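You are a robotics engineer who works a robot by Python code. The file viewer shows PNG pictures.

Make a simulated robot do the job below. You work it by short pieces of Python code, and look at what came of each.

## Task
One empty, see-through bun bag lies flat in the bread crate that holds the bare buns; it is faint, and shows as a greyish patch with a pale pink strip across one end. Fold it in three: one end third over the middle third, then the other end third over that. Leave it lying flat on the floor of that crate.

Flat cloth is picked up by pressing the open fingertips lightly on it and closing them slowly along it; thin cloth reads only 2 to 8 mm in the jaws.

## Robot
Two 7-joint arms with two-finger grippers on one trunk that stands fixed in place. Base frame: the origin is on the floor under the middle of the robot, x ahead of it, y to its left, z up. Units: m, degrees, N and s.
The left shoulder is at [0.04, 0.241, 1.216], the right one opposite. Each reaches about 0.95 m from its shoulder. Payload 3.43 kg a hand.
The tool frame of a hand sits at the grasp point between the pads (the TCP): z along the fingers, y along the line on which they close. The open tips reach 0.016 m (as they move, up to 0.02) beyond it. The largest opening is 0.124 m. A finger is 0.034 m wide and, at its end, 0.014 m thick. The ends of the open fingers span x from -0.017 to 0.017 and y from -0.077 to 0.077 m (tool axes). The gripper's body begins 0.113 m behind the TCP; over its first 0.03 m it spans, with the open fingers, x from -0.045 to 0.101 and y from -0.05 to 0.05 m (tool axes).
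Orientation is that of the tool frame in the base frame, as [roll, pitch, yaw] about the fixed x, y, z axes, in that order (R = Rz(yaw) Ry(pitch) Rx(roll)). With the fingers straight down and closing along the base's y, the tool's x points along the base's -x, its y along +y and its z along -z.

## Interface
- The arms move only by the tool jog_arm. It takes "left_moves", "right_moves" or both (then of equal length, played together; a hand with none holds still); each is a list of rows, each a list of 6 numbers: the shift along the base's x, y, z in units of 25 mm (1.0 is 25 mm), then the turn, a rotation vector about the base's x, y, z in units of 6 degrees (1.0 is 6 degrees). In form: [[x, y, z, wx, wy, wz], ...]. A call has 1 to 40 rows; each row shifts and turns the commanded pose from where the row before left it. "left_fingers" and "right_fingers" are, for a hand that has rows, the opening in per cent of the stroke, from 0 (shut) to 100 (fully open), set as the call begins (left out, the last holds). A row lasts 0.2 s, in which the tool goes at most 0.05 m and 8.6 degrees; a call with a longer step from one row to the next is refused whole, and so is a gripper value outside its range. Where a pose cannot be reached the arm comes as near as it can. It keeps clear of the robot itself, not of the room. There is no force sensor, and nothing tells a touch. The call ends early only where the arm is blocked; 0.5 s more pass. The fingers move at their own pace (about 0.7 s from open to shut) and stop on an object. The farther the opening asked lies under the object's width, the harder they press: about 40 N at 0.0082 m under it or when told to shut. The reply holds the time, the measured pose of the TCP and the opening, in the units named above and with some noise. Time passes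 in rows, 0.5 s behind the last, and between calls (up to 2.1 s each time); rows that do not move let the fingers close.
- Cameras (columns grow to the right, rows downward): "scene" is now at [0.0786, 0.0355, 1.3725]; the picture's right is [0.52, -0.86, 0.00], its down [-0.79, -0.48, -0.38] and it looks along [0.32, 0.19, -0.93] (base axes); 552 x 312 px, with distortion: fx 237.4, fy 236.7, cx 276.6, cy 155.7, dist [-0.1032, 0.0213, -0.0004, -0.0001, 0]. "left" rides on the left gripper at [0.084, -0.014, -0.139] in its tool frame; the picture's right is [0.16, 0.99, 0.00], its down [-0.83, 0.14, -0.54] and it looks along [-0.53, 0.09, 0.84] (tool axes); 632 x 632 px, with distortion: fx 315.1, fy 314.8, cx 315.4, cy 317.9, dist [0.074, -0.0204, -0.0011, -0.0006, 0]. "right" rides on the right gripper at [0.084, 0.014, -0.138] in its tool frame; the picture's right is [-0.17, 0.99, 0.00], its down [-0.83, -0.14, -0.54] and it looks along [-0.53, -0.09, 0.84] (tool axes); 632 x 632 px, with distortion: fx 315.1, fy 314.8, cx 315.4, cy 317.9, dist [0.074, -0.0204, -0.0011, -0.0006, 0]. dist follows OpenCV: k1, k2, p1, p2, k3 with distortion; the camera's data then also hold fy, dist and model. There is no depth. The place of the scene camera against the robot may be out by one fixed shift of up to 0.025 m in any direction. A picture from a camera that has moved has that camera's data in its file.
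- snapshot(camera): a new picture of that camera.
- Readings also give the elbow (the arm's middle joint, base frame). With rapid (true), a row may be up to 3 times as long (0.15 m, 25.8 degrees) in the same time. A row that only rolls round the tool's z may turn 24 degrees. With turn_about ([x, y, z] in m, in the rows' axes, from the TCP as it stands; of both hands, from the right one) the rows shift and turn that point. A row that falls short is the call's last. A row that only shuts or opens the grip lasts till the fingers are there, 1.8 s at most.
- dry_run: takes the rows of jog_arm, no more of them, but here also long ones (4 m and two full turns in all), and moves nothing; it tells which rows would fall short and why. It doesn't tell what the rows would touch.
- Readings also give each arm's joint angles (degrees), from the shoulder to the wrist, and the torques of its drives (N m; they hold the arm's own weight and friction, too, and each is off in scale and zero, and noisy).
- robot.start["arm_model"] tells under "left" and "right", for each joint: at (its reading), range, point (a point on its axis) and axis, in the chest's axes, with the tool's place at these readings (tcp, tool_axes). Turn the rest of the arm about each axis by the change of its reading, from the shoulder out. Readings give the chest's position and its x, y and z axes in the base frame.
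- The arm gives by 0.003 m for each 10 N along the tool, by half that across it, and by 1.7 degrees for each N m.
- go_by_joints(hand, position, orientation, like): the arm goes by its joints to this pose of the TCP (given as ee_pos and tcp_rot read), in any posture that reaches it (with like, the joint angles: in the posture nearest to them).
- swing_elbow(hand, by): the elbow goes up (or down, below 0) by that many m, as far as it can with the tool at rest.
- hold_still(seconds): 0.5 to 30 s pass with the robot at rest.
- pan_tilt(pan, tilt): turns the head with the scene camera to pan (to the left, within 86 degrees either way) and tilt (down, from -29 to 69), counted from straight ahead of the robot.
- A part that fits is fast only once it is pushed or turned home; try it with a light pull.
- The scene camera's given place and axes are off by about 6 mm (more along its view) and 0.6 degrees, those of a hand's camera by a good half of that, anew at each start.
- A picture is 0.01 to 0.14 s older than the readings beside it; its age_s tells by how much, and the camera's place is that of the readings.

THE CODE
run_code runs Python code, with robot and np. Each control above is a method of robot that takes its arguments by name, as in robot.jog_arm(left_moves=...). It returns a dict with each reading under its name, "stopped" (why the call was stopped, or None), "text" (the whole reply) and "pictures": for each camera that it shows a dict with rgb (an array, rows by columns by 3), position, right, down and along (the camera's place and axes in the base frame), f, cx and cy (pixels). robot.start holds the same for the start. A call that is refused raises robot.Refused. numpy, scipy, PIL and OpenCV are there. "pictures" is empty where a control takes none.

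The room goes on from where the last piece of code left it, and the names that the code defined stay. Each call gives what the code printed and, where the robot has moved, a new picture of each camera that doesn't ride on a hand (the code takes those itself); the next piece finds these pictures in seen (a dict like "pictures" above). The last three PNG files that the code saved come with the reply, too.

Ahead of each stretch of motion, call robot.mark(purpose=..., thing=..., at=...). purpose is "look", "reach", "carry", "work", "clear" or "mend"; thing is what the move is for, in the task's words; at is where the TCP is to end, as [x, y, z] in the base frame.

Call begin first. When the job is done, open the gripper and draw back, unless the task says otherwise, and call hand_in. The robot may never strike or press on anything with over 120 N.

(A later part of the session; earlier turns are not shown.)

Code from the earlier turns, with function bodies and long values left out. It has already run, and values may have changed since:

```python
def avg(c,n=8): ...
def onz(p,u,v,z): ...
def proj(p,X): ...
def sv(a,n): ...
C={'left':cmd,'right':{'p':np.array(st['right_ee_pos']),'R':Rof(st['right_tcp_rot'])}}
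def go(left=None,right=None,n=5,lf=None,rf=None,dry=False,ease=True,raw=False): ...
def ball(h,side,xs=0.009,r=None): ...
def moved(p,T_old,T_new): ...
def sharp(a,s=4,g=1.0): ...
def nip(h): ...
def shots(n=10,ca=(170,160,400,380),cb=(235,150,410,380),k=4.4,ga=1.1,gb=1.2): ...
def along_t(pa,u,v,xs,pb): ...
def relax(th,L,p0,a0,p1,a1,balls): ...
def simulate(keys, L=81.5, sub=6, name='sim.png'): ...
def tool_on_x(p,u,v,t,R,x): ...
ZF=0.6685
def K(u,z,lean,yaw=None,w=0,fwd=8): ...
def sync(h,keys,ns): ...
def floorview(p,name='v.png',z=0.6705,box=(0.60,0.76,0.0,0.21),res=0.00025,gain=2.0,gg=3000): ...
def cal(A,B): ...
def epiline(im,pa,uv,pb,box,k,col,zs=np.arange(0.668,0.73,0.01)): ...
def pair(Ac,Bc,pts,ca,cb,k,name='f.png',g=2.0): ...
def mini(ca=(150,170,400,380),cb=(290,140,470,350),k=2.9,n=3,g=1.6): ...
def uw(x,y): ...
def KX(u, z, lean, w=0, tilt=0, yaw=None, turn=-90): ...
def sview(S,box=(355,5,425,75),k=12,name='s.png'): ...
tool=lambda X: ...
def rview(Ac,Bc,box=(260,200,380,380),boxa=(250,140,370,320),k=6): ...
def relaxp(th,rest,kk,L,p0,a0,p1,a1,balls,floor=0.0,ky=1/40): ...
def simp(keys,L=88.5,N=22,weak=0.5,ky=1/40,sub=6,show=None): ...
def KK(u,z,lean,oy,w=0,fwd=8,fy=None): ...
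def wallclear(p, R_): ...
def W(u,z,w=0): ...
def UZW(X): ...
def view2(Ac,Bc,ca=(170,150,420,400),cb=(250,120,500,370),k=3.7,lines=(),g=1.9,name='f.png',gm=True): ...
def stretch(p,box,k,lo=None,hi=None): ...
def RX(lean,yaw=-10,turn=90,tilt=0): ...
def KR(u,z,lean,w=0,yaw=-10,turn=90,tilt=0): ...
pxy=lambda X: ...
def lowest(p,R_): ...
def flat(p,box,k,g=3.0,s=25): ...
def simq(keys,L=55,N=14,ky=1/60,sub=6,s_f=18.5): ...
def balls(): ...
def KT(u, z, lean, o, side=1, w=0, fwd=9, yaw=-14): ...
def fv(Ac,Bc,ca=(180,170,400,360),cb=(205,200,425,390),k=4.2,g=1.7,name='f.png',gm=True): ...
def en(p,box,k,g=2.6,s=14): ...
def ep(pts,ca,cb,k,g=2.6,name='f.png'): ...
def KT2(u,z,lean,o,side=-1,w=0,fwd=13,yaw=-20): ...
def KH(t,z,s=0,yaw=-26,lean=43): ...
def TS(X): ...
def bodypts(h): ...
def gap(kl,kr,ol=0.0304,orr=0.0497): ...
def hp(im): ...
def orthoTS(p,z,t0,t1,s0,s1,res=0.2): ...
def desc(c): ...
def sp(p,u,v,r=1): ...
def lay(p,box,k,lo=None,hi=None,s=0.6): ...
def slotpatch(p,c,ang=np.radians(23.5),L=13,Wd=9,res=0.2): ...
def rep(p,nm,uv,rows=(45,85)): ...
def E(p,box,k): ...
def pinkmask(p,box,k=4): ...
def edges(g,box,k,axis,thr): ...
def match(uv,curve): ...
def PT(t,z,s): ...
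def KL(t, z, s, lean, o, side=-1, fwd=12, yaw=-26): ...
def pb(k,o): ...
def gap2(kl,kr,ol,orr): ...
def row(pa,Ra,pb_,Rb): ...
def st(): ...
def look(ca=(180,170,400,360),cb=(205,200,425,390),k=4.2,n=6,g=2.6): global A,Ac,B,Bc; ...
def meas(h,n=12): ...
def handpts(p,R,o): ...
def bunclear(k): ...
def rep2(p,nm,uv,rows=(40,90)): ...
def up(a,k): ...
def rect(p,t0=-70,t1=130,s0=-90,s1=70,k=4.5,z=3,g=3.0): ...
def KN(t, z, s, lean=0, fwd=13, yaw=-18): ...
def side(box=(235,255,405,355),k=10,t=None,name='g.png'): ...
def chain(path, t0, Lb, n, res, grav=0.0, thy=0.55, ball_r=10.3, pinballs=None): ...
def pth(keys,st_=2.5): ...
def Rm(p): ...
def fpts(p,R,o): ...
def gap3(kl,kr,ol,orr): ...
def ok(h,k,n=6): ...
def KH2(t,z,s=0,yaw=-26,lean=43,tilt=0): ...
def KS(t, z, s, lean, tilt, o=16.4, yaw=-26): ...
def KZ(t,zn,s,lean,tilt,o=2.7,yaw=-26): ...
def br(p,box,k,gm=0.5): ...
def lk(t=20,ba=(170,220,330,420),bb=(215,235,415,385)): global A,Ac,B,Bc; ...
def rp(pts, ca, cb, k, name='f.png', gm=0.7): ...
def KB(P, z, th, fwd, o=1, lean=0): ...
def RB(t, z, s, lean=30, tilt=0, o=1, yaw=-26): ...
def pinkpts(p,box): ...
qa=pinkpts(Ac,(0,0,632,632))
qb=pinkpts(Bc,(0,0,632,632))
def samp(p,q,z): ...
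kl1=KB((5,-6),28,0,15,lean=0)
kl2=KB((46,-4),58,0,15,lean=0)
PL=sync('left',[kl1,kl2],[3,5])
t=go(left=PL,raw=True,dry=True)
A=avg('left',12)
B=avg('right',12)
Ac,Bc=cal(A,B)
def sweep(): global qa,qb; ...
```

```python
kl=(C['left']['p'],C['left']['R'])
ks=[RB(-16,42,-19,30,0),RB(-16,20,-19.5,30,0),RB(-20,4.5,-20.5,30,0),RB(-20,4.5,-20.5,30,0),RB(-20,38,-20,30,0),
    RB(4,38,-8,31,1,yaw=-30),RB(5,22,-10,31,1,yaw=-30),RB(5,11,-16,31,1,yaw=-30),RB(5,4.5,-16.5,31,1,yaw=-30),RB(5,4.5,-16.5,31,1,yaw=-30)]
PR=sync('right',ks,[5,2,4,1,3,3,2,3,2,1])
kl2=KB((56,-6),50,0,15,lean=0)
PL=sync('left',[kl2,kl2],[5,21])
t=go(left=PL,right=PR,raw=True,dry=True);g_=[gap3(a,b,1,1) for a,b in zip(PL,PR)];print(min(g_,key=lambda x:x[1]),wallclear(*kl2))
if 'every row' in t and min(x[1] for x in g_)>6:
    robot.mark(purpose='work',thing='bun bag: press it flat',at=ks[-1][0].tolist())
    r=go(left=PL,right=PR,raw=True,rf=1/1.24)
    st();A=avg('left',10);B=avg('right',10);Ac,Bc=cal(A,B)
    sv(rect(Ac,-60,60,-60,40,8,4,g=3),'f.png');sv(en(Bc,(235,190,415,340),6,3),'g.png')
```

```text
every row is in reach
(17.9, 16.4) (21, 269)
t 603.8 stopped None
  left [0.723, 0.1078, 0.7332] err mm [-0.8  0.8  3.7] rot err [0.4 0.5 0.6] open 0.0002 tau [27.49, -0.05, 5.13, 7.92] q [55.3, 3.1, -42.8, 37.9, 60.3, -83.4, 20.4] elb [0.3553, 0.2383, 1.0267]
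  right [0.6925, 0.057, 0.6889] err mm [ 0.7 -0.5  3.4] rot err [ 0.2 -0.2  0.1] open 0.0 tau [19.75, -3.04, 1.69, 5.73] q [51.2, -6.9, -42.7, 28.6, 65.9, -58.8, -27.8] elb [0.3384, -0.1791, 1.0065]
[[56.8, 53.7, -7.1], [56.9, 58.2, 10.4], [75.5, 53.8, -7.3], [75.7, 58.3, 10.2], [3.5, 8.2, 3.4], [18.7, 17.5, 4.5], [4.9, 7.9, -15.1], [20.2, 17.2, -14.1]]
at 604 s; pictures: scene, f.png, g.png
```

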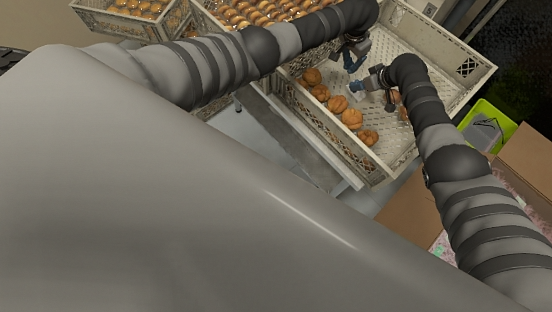

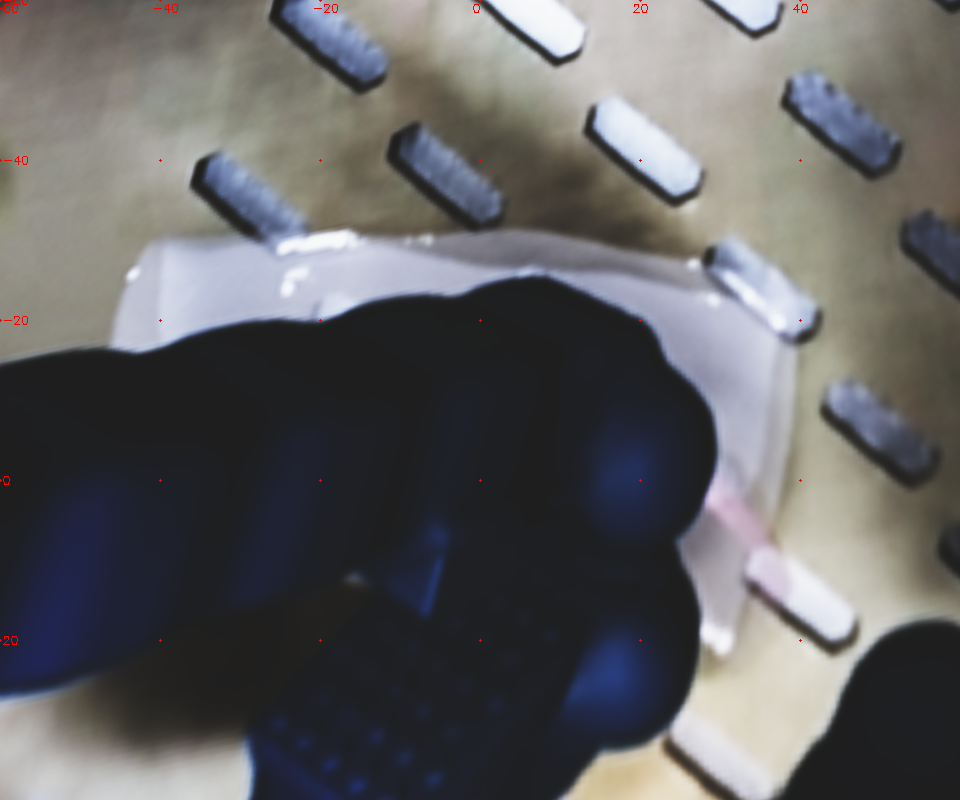

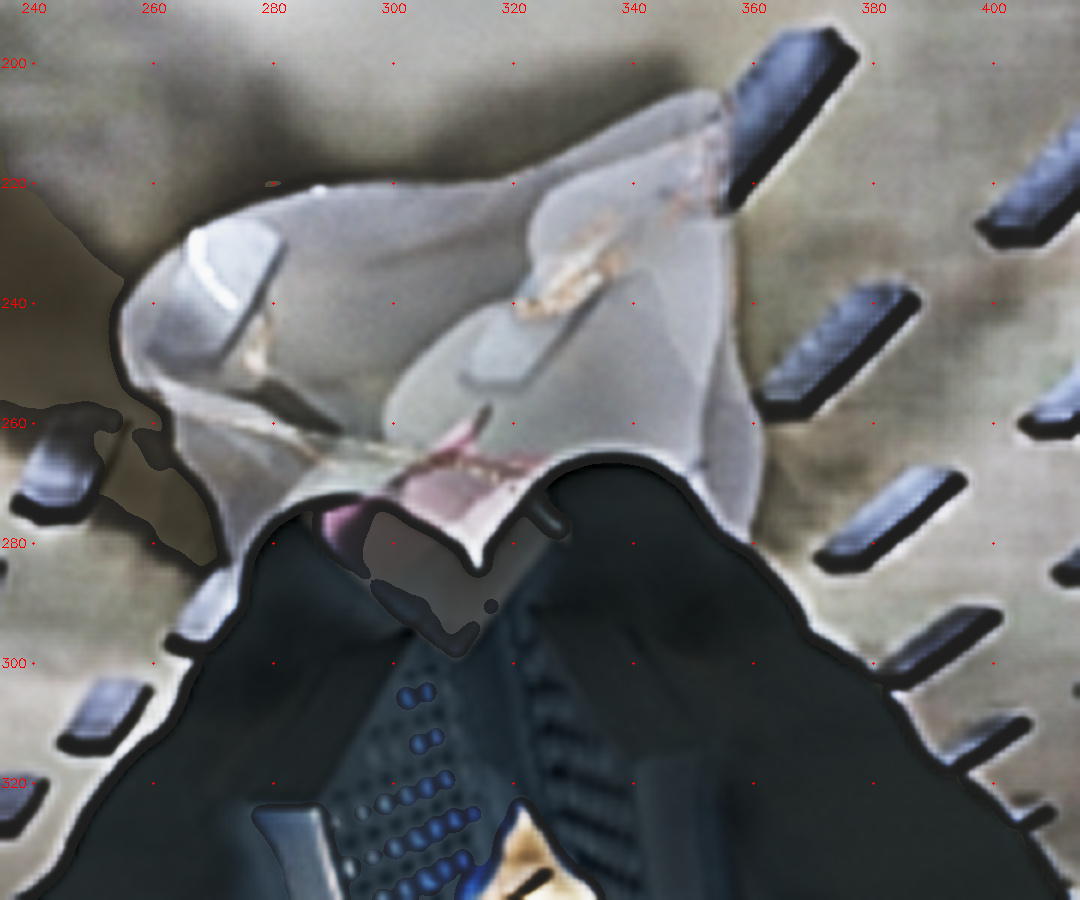

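```python
ks=[RB(6,22,-16,31,1,yaw=-30),RB(2,50,-16,30,1,yaw=-27),RB(-18,72,-20,29,1)]
PR=sync('right',ks,[3,3,3])
t=go(right=PR,raw=True,dry=True);g_=[gap3(kl2,b,1,1) for b in PR];print(min(g_,key=lambda x:x[1]))
def view():
    global A,B,Ac,Bc
    A=avg('left',12);B=avg('right',12);Ac,Bc=cal(A,B)
    sv(rect(Ac,-60,60,-55,35,8,4,g=3),'f.png');sv(rect(Bc,-60,70,-55,35,8,4,g=3),'g.png')
    a=proj(Ac,PT(0,4,-10)).astype(int);b=proj(Bc,PT(0,4,-10)).astype(int)
    sv(np.hstack([en(Ac,(a[0]-90,a[1]-55,a[0]+85,a[1]+65),6,3),en(Bc,(b[0]-55,b[1]-70,b[0]+55,b[1]+50),6,3)]),'h.png');sweep()
if 'every row' in t and min(x[1] for x in g_)>6:
    robot.mark(purpose='clear',thing='bun bag',at=ks[-1][0].tolist())
    r=go(right=PR,raw=True);view()
```

```text
every row is in reach
(18.9, 15.8)
t 606.1 stopped None
  right [0.6792, 0.04, 0.7527] err mm [ 0.3  0.5 -0.2] rot err [ 0.4 -0.2 -0.1] open 0.0 tau [23.44, -2.87, 4.48, 7.53] q [48.4, 0.8, -42.4, 51.4, 68.5, -77.5, -13.8] elb [0.3305, -0.2267, 0.9886]
[(-28, np.float64(5.0), 0.48), (-20, np.float64(-2.0), 0.84), (-12, np.float64(10.0), 0.8), (-4, np.float64(9.0), 0.82), (4, np.float64(11.0), 0.95), (12, np.float64(12.0), 0.5), (20, np.float64(10.0), 0.68), (28, np.float64(3.0), 0.54), (36, np.float64(2.0), 0.01), (44, np.float64(-2.0), 0.0)]
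at 606 s; pictures: scene, f.png, g.png, h.png
```

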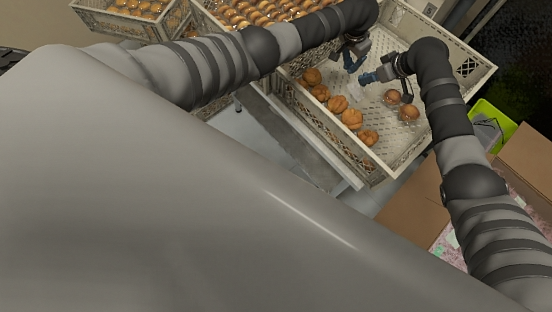

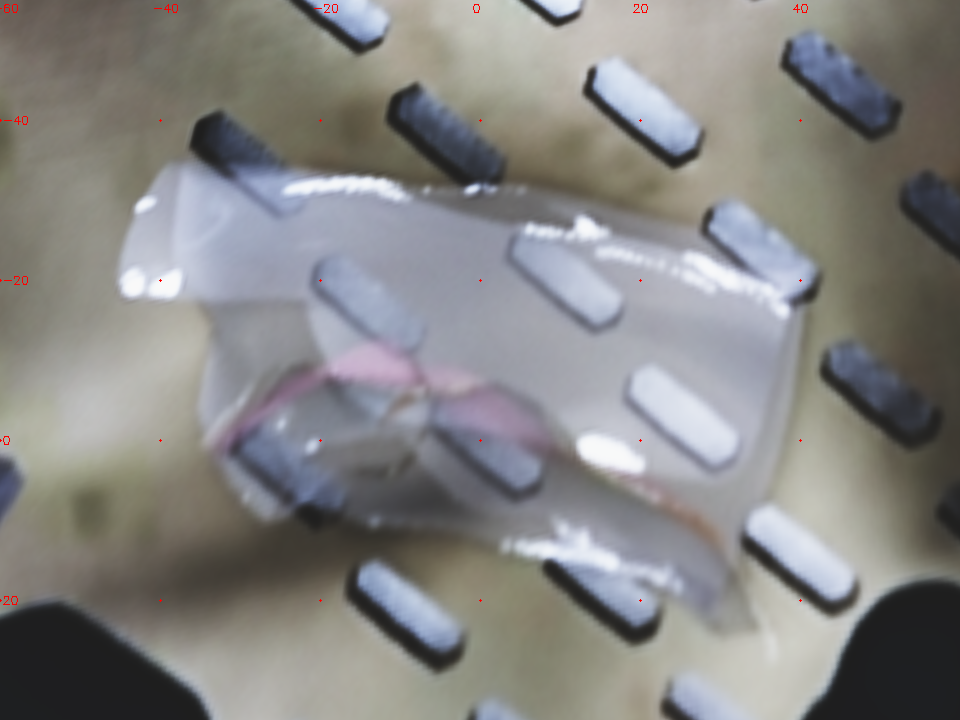

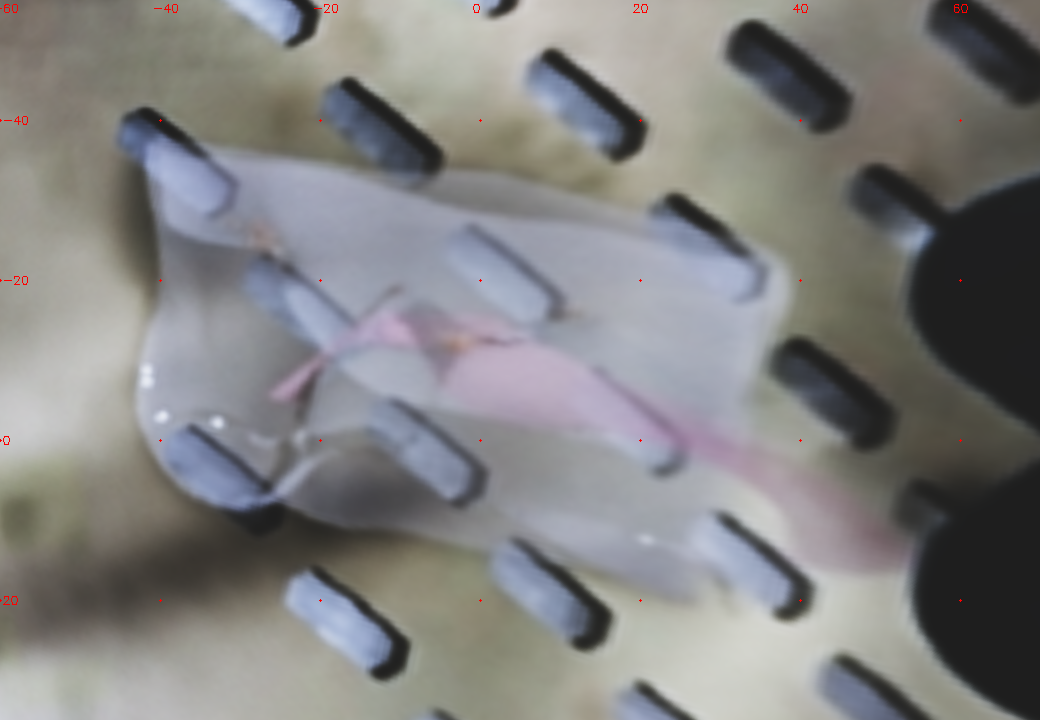

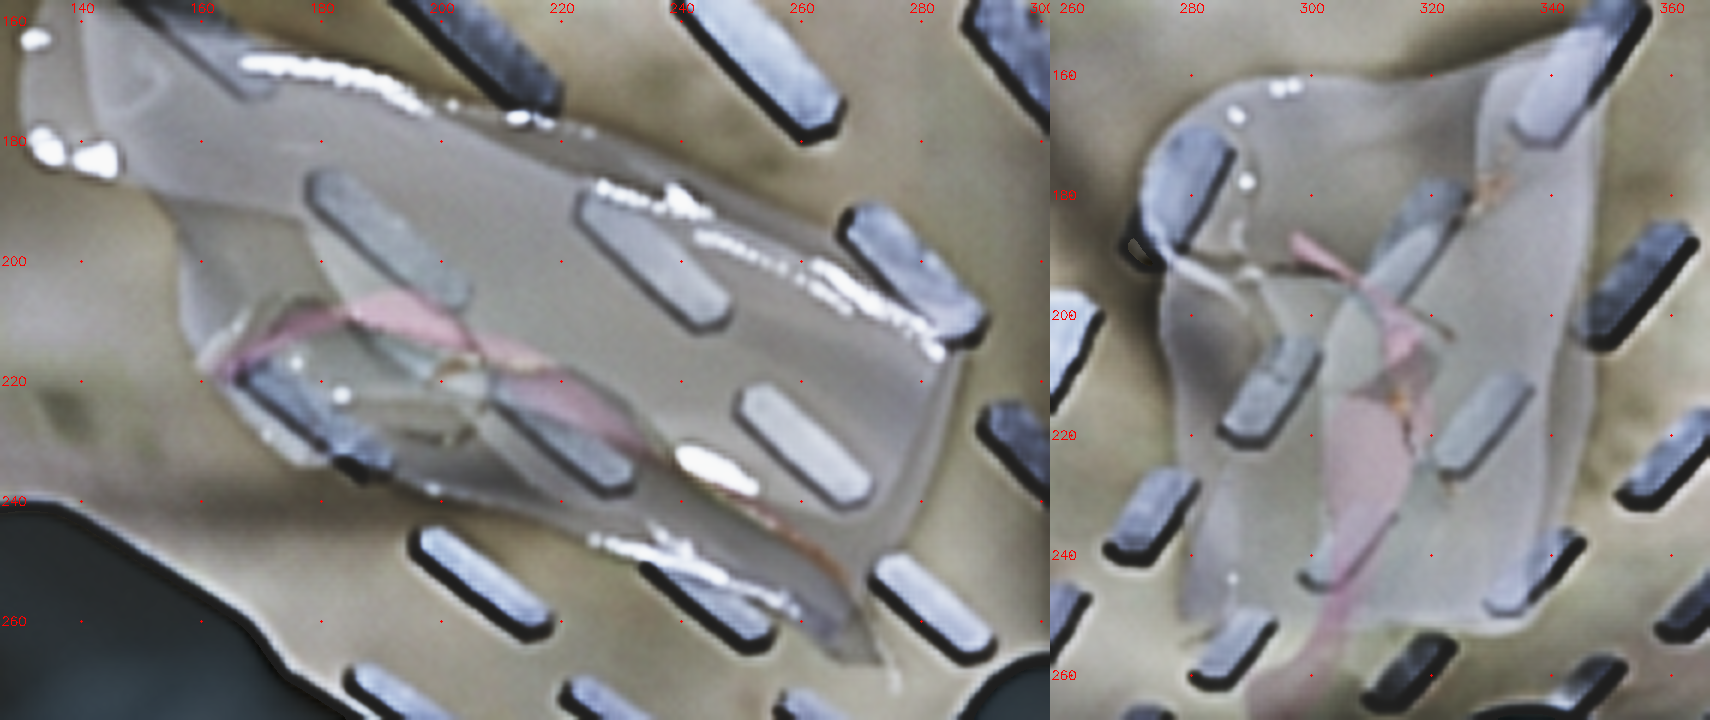

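```python
kr1=RB(-35,36,-27,30,0);kr2=RB(-35,6,-27,30,0)
kla=KB((31,15),44,0,17,lean=4);klb=KB((33,11),26,0,17,lean=4);klc=KB((36,3),12,0,16,lean=4);kld=KB((37.5,0),5.5,0,16,lean=4)
PR=sync('right',[kr1,kr2,kr2],[3,4,9]);PL=sync('left',[kla,klb,klc,kld,kld],[7,3,3,2,1])
t=go(left=PL,right=PR,raw=True,dry=True);g_=[gap3(a,b,1,1) for a,b in zip(PL,PR)];print(min(g_,key=lambda x:x[1]),bunclear(kr2),TS(kr2[0]+kr2[1].apply([0.103,0.036,-0.113])))
if 'every row' in t and min(x[1] for x in g_)>6:
    robot.mark(purpose='work',thing='bun bag: press it flat',at=kld[0].tolist())
    r=go(left=PL,right=PR,raw=True)
    st();A=avg('left',10);B=avg('right',10);Ac,Bc=cal(A,B)
    sv(rect(Ac,-60,60,-60,40,8,4,g=3),'f.png');sv(en(Bc,(235,220,415,360),6,3),'g.png')
```

```text
every row is in reach
(40.3, 25.9) [56, 54] [-177.4   64.7  -53.1]
t 609.5 stopped None
  left [0.718, 0.089, 0.689] err mm [-2.6  1.8  3.2] rot err [0.2 0.2 0.7] open 0.0002 tau [26.4, -0.63, 4.46, 7.85] q [54.5, -1.3, -46.4, 30.0, 52.9, -72.3, 18.4] elb [0.3486, 0.2097, 1.0235]
  right [0.6643, 0.0265, 0.6886] err mm [-0.9 -0.6  1.8] rot err [ 0.6 -0.1 -0.2] open 0.0 tau [20.92, -3.31, 3.07, 6.31] q [45.0, 0.4, -41.7, 44.4, 68.2, -68.6, -24.5] elb [0.3154, -0.2249, 0.9716]
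[[38.4, 8.8, -3.1], [38.3, 13.6, 14.2], [57.2, 10.1, -3.3], [57.1, 15.0, 14.0], [-35.8, 7.7, -8.5], [-20.3, 16.9, -8.5], [-35.7, 7.8, -27.2], [-20.3, 17.0, -27.1]]
at 609 s; pictures: scene, f.png, g.png
```

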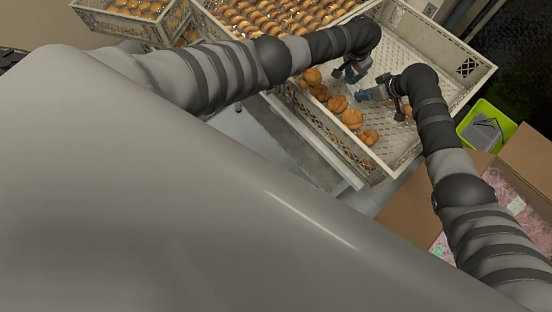

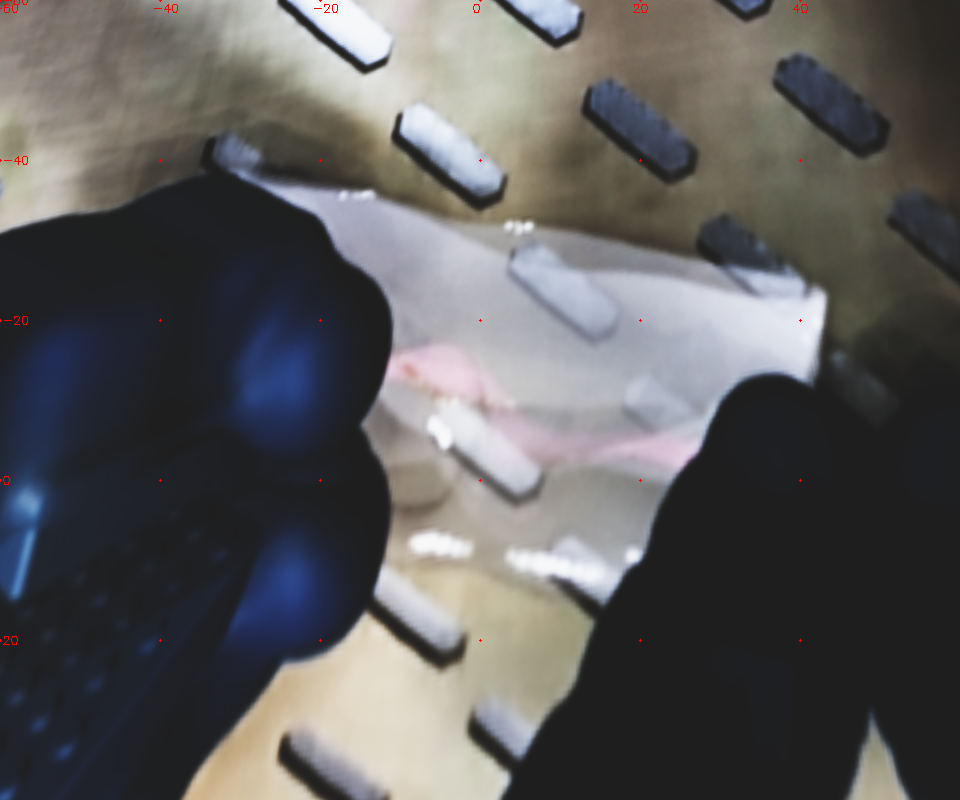

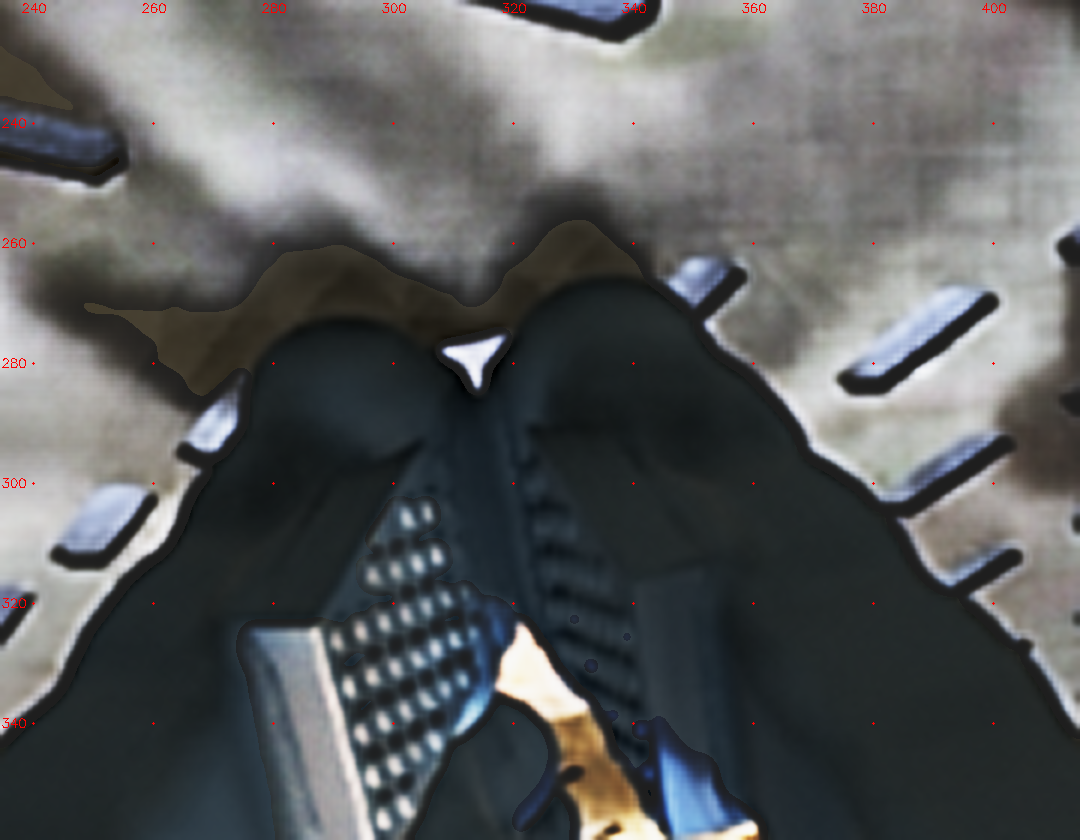

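```python
kl1=KB((38,0),28,0,16,lean=4);kl2=KB((52,-4),54,0,15,lean=0)
kr1=RB(-35,32,-27,30,0);kr3=RB(-26,76,-20,28,1)
PL=sync('left',[kl1,kl2,kl2],[3,4,4]);PR=sync('right',[(C['right']['p'],C['right']['R']),kr1,kr3],[3,3,5])
t=go(left=PL,right=PR,raw=True,dry=True);g_=[gap3(a,b,1,1) for a,b in zip(PL,PR)];print(min(g_,key=lambda x:x[1]))
if 'every row' in t and min(x[1] for x in g_)>6:
    robot.mark(purpose='clear',thing='bun bag',at=kr3[0].tolist())
    r=go(left=PL,right=PR,raw=True);view()
```

```text
every row is in reach
(37.4, 30.3)
t 612.1 stopped None
  left [0.7198, 0.1041, 0.735] err mm [-4.   1.6  1.5] rot err [0.3 0.3 0.6] open 0.0002 tau [27.34, -0.42, 5.49, 7.79] q [55.5, 3.7, -45.1, 39.2, 62.0, -83.5, 22.0] elb [0.3549, 0.2438, 1.0292]
  right [0.6751, 0.0329, 0.7571] err mm [-0.4  0.4  0.3] rot err [ 0.4 -0.2 -0. ] open 0.0 tau [23.63, -2.39, 4.27, 7.54] q [48.6, 2.2, -44.0, 53.5, 70.0, -79.3, -11.8] elb [0.3291, -0.2347, 0.9886]
[(-28, np.float64(8.0), 0.53), (-20, np.float64(14.0), 0.97), (-12, np.float64(11.0), 0.9), (-4, np.float64(9.0), 0.82), (4, np.float64(11.0), 0.76), (12, np.float64(12.0), 0.49), (20, np.float64(1.0), 0.56), (28, np.float64(2.0), 0.89), (36, np.float64(9.0), 0.06), (44, np.float64(-2.0), 0.0)]
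at 612 s; pictures: scene, f.png, g.png, h.png
```

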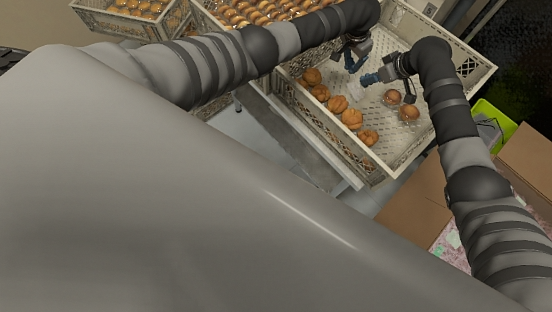

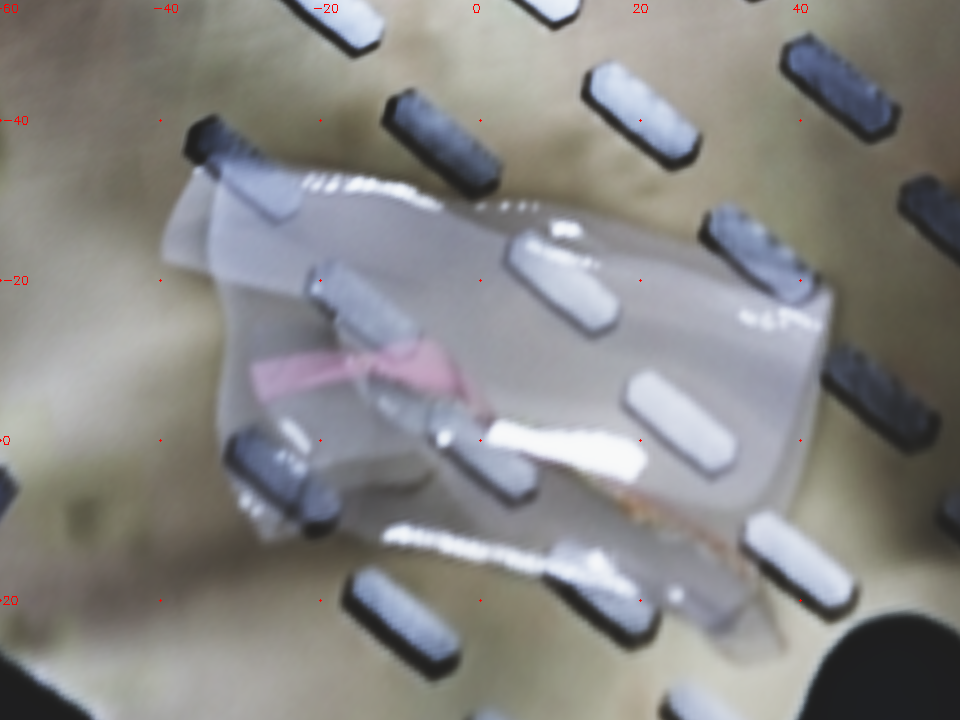

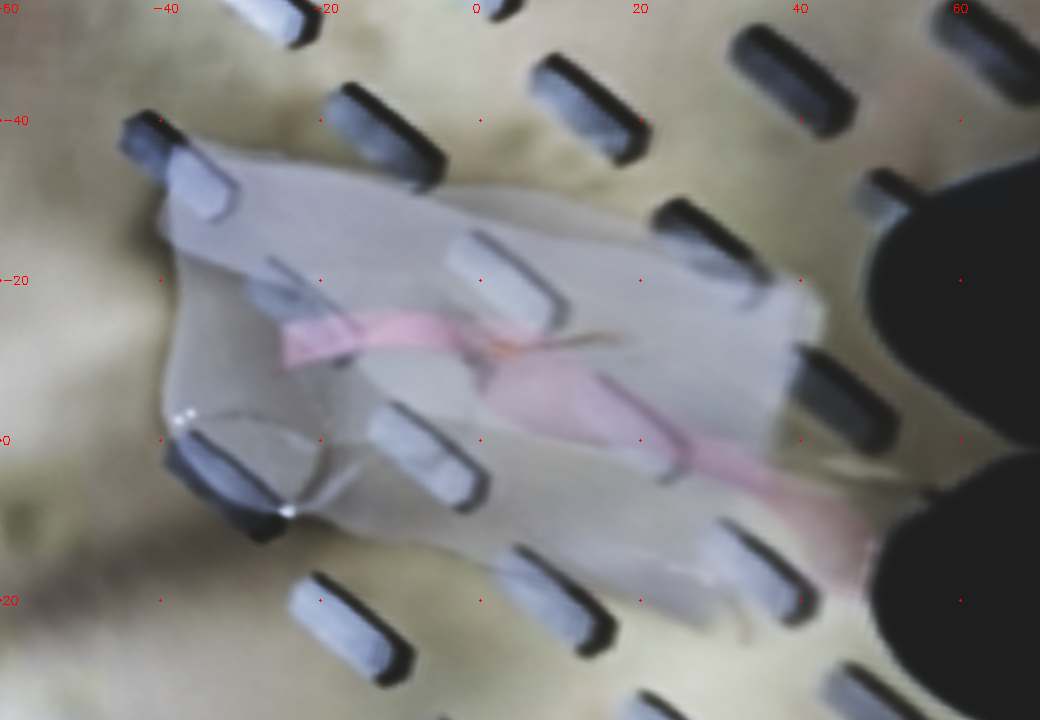

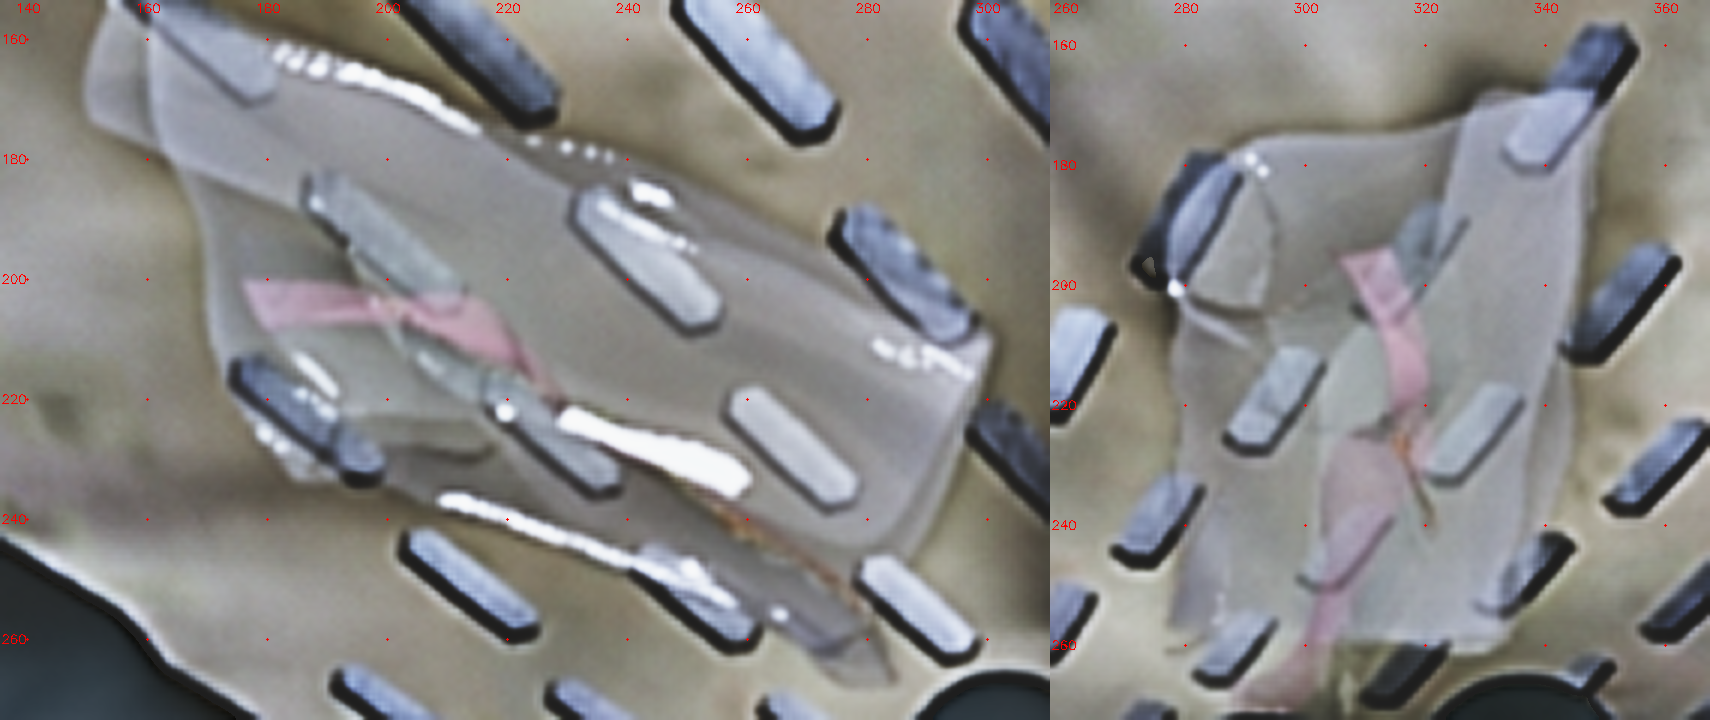

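```python
st()
view()
```

```text
[[52.0, 55.5, -8.3], [52.2, 60.0, 9.1], [70.9, 55.6, -8.4], [71.0, 60.1, 8.9], [-25.9, 76.5, -1.5], [-10.0, 85.1, -1.4], [-25.6, 76.3, -20.0], [-9.9, 84.8, -20.0]]
[(-28, np.float64(8.0), 0.55), (-20, np.float64(14.0), 0.97), (-12, np.float64(11.0), 0.9), (-4, np.float64(9.0), 0.81), (4, np.float64(12.0), 0.77), (12, np.float64(13.0), 0.43), (20, np.float64(1.0), 0.6), (28, np.float64(2.0), 0.86), (36, np.float64(9.0), 0.1), (44, np.float64(-2.0), 0.0)]
at 612 s; pictures: f.png, g.png, h.png
```

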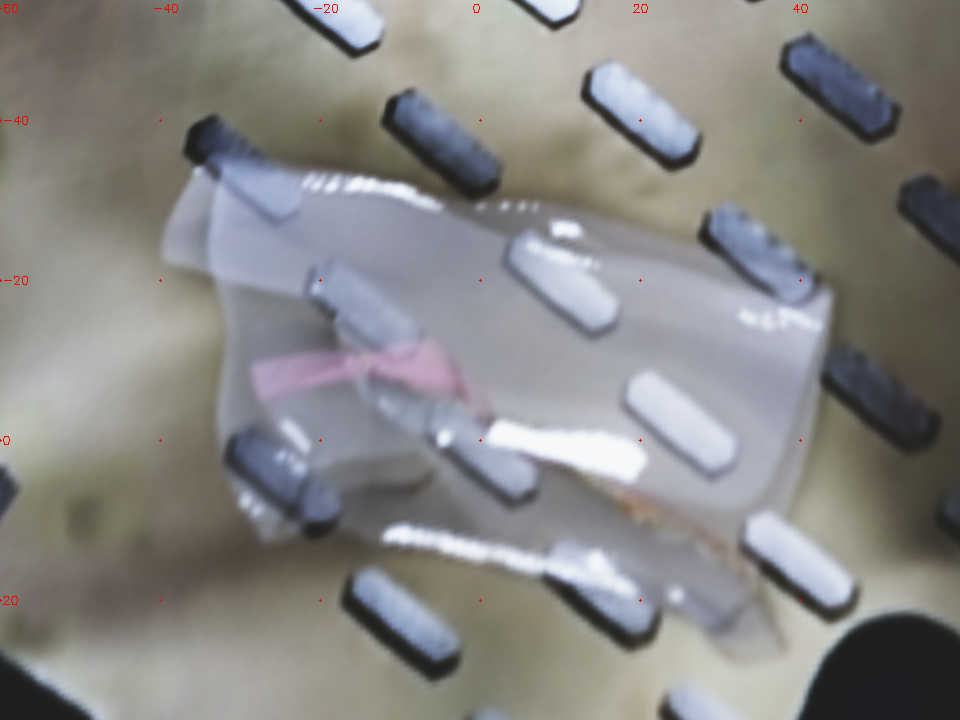

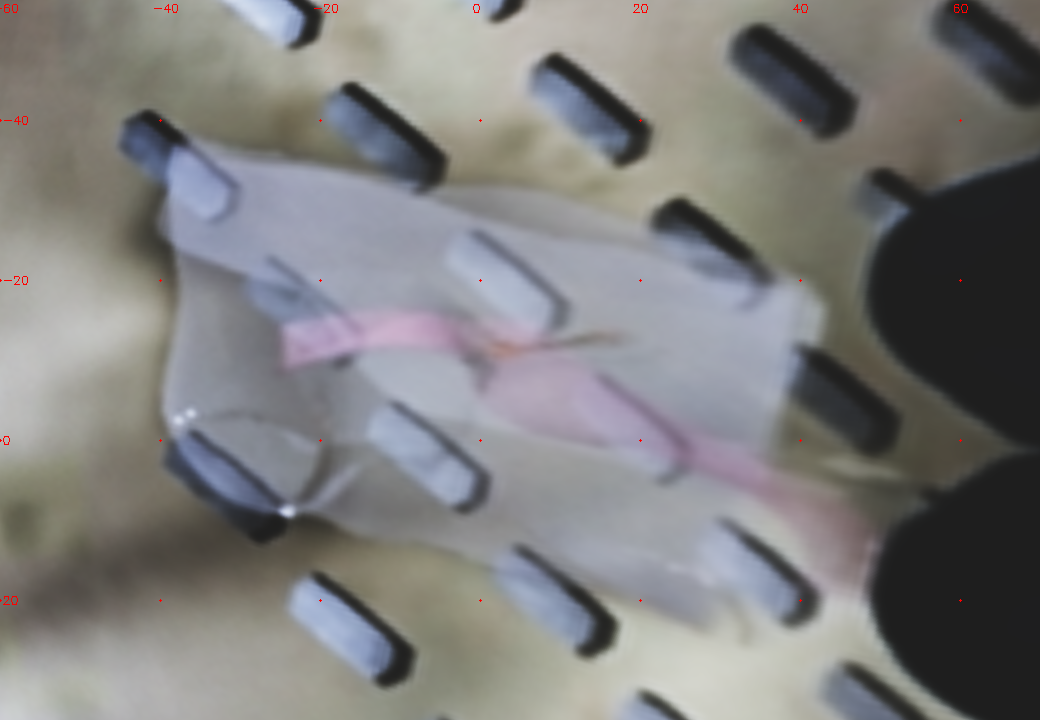

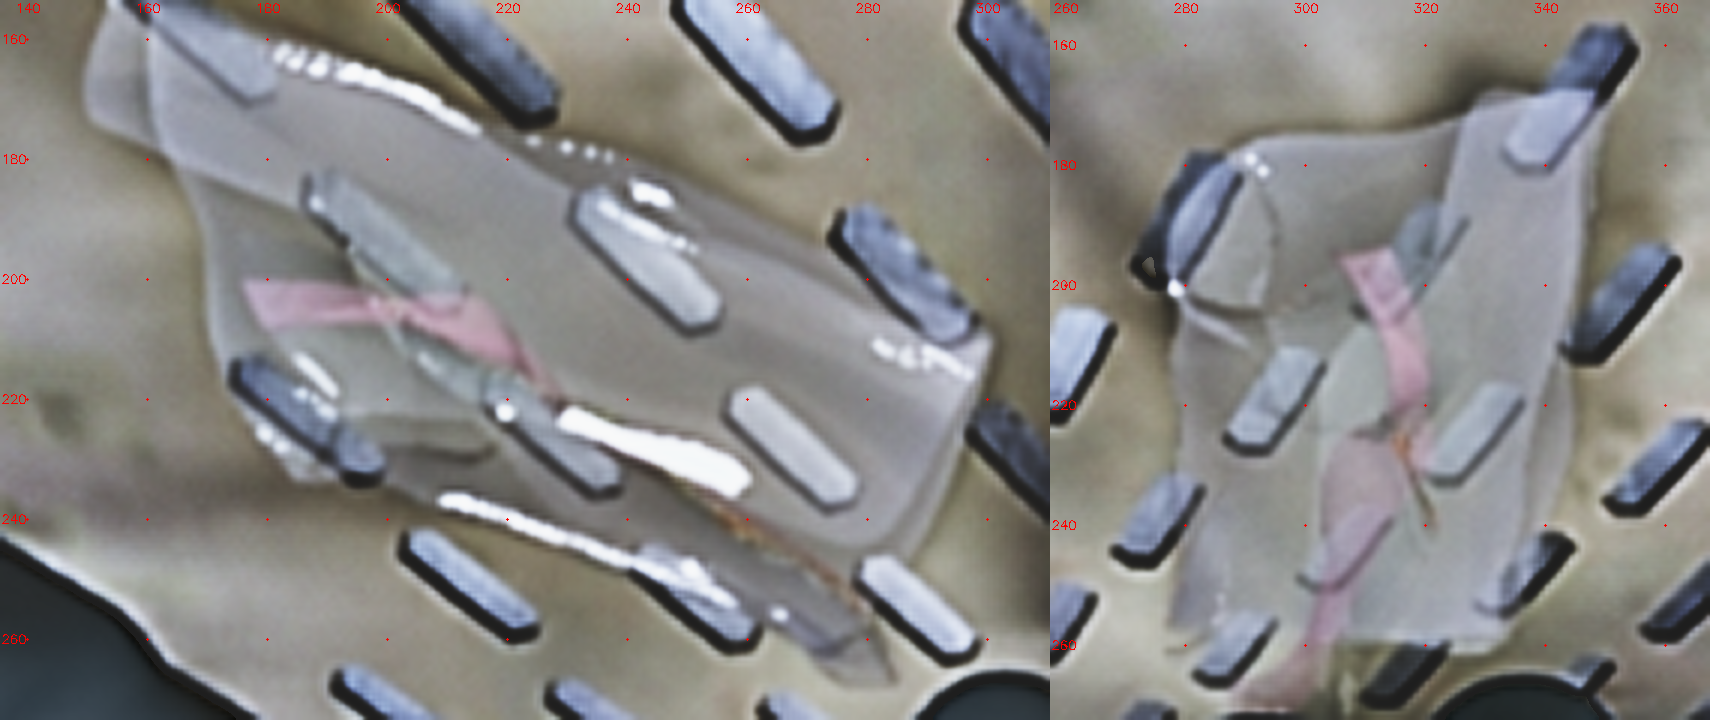

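```python
k1=KB((32,17),38,0,17,lean=2);k2=KB((31,15),14,0,17,lean=3);k3=KB((30.5,14),2.5,0,17,lean=3)
kr=(C['right']['p'],C['right']['R'])
for k in (k1,k2,k3): print(gap3(k,kr,1,1),wallclear(*k),bunclear(k))
pth=sync('left',[k1,k2,k3],[4,4,4])+[k3]*3
go(left=pth,raw=True,dry=True)
```

```text
(21.3, 18.7) (50, 238) [141, 188]
(18.2, 6.2) (52, 234) [117, 169]
(17.1, 2.1) (53, 233) [107, 161]
every row is in reach
at 612 s; pictures: scene
```

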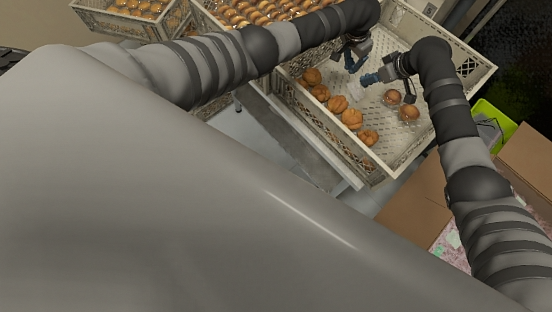

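```python
kr2=RB(-42,80,-20,28,1)
pr=sync('right',[kr2],[5]);pr+= [kr2]*(len(pth)-len(pr))
print([gap3(a,b,1,1) for a,b in zip(pth[::2],pr[::2])],bunclear(kr2))
t=go(left=pth,right=pr,raw=True,dry=True)
if 'every row' in t and min(gap3(a,b,1,1)[1] for a,b in zip(pth,pr))>7:
    robot.mark(purpose='work',thing='bun bag (press the second fold flat)',at=list(map(float,k3[0])))
    go(left=pth,right=pr,raw=True);st();view()
```

```text
[(38.4, 34.6), (33.0, 29.3), (36.5, 27.3), (34.7, 17.4), (33.5, 11.4), (32.9, 8.4), (32.7, 7.4), (32.7, 7.4)] [130, 115]
every row is in reach
t 615.2 stopped None
  left [0.7297, 0.0787, 0.6889] err mm [-0.3  3.7  6.2] rot err [0.6 0.2 0.6] open 0.0002 tau [25.31, -1.61, 3.19, 5.99] q [60.0, -7.0, -48.0, 14.3, 55.3, -63.4, 10.5] elb [0.3631, 0.1736, 1.0518]
  right [0.669, 0.0195, 0.7599] err mm [ 0.5  1.4 -0.9] rot err [ 0.4 -0.2  0. ] open 0.0 tau [22.76, -2.54, 4.78, 7.37] q [47.0, 4.9, -43.6, 58.3, 70.9, -81.4, -10.1] elb [0.3241, -0.2502, 0.9834]
[[34.2, 8.7, 12.2], [34.0, 13.8, 29.4], [52.9, 9.8, 11.9], [52.8, 14.9, 29.1], [-40.5, 79.3, -1.1], [-24.8, 87.9, -1.1], [-40.4, 79.1, -19.6], [-24.5, 87.6, -19.6]]
[(-28, np.float64(31.0), 0.2), (-20, np.float64(17.0), 0.81), (-12, np.float64(13.0), 0.81), (-4, np.float64(11.0), 0.72), (4, np.float64(11.0), 0.87), (12, np.float64(8.0), 0.61), (20, np.float64(4.0), 0.81), (28, np.float64(3.0), 0.72), (36, np.float64(-2.0), 0.0), (44, np.float64(-2.0), 0.0)]
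at 615 s; pictures: scene, f.png, g.png, h.png
```

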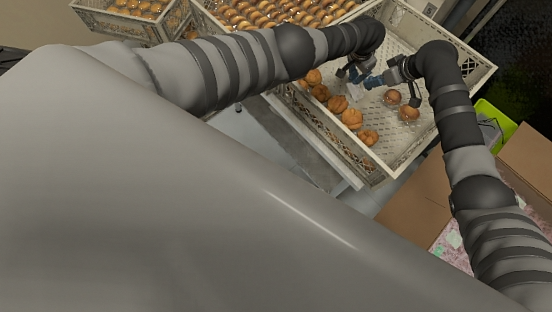

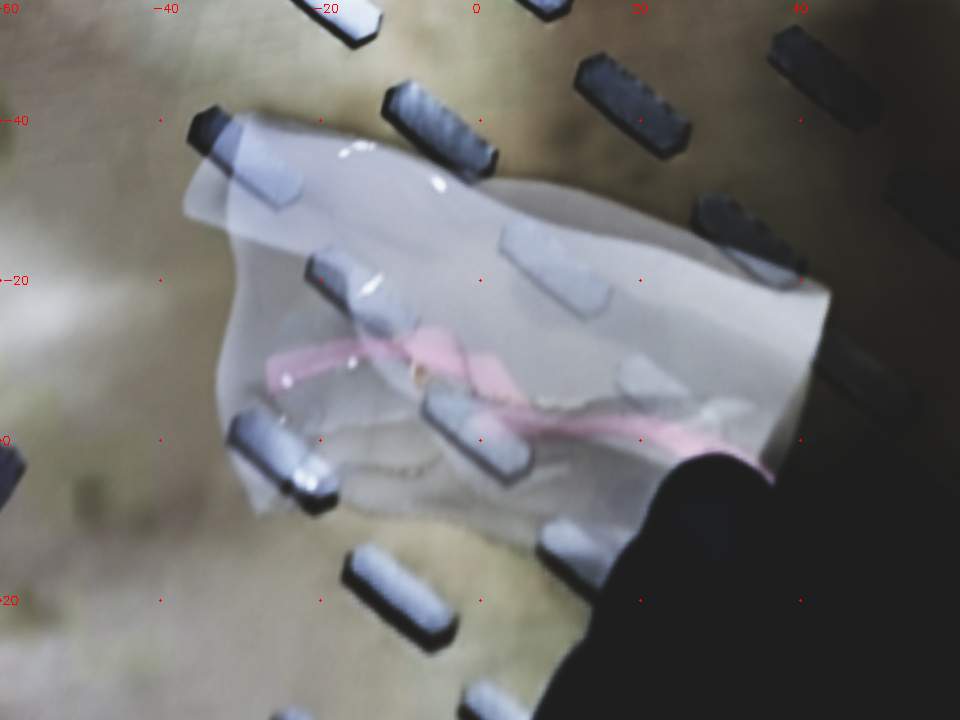

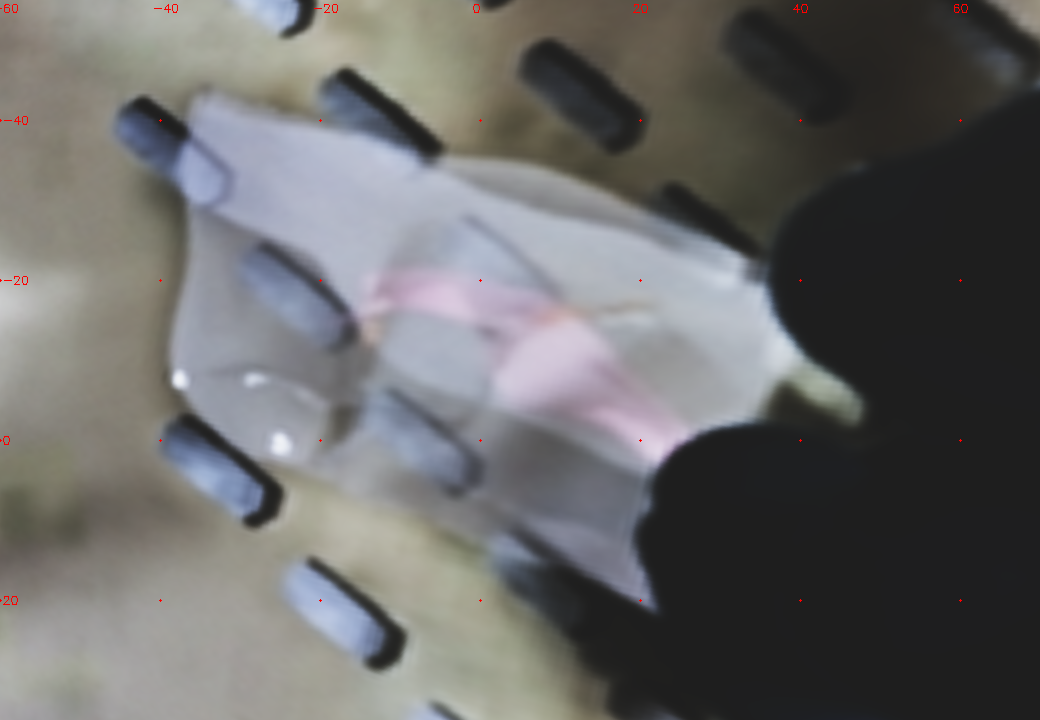

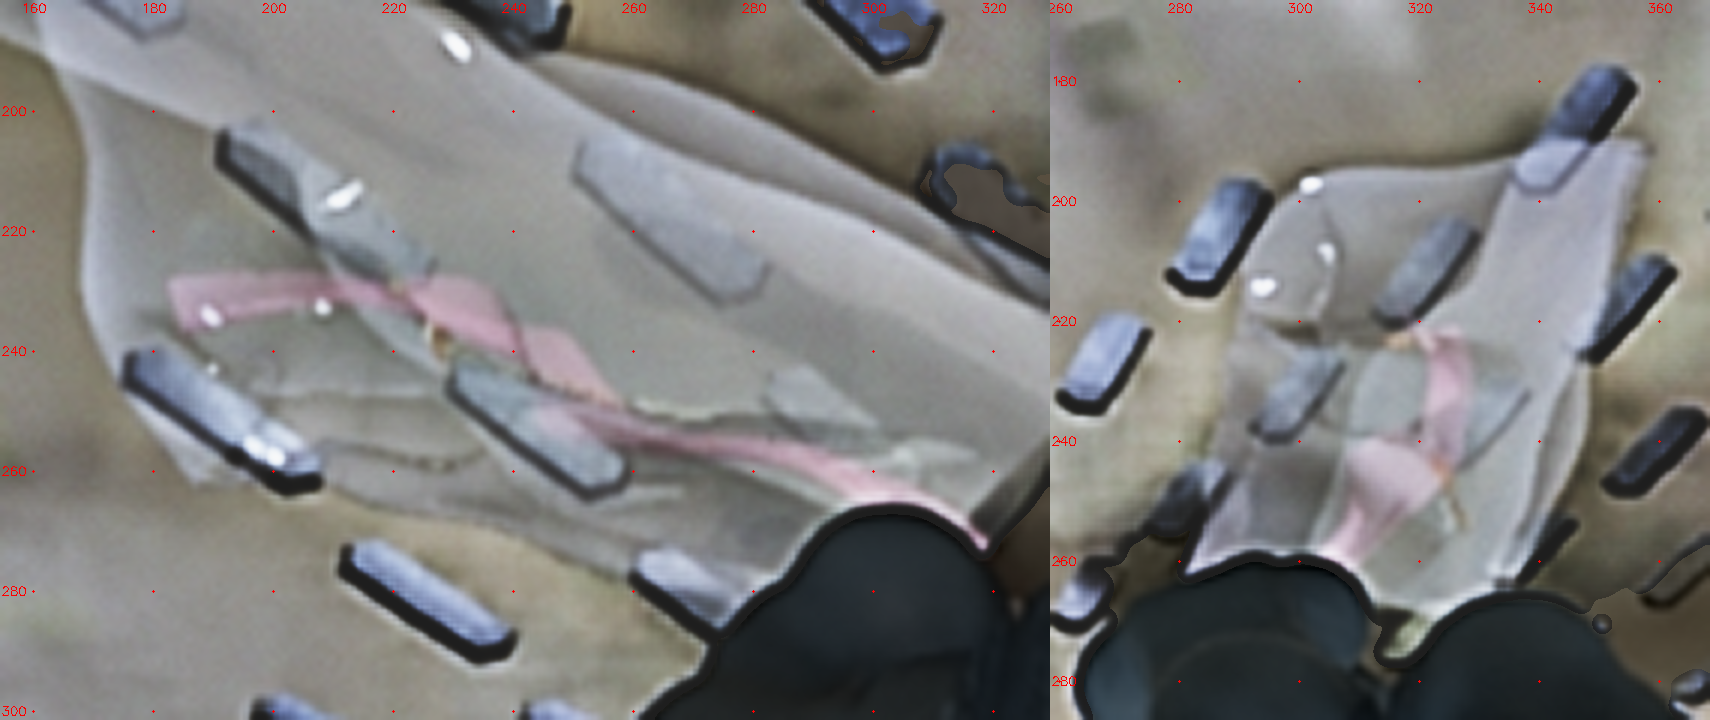

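```python
k4=KB((32,14),20,0,17,lean=3);k5=KB((48,8),52,0,15,lean=0)
p2=sync('left',[k4,k5],[4,4])
t=go(left=p2,raw=True,dry=True)
if 'every row' in t:
    robot.mark(purpose='clear',thing='bun bag',at=list(map(float,k5[0])))
    go(left=p2,raw=True);st();view()
```

```text
every row is in reach
t 617.2 stopped None
  left [0.7314, 0.0952, 0.7337] err mm [-1.4  1.5  2.2] rot err [0.5 0.3 0.5] open 0.0002 tau [27.4, -0.19, 4.92, 8.05] q [58.3, 0.0, -43.8, 30.6, 60.3, -79.7, 17.7] elb [0.3648, 0.2186, 1.0443]
[[49.1, 54.2, 6.0], [49.3, 58.7, 23.5], [68.0, 54.3, 5.9], [68.0, 58.8, 23.3], [-40.6, 79.2, -0.9], [-24.7, 87.8, -0.9], [-40.4, 79.0, -19.5], [-24.6, 87.5, -19.5]]
[(-28, np.float64(8.0), 0.2), (-20, np.float64(18.0), 0.77), (-12, np.float64(14.0), 0.85), (-4, np.float64(11.0), 0.73), (4, np.float64(12.0), 0.87), (12, np.float64(12.0), 0.77), (20, np.float64(9.0), 0.56), (28, np.float64(9.0), 0.83), (36, np.float64(10.0), 0.49), (44, np.float64(2.0), 0.0)]
at 617 s; pictures: scene, f.png, g.png, h.png
```

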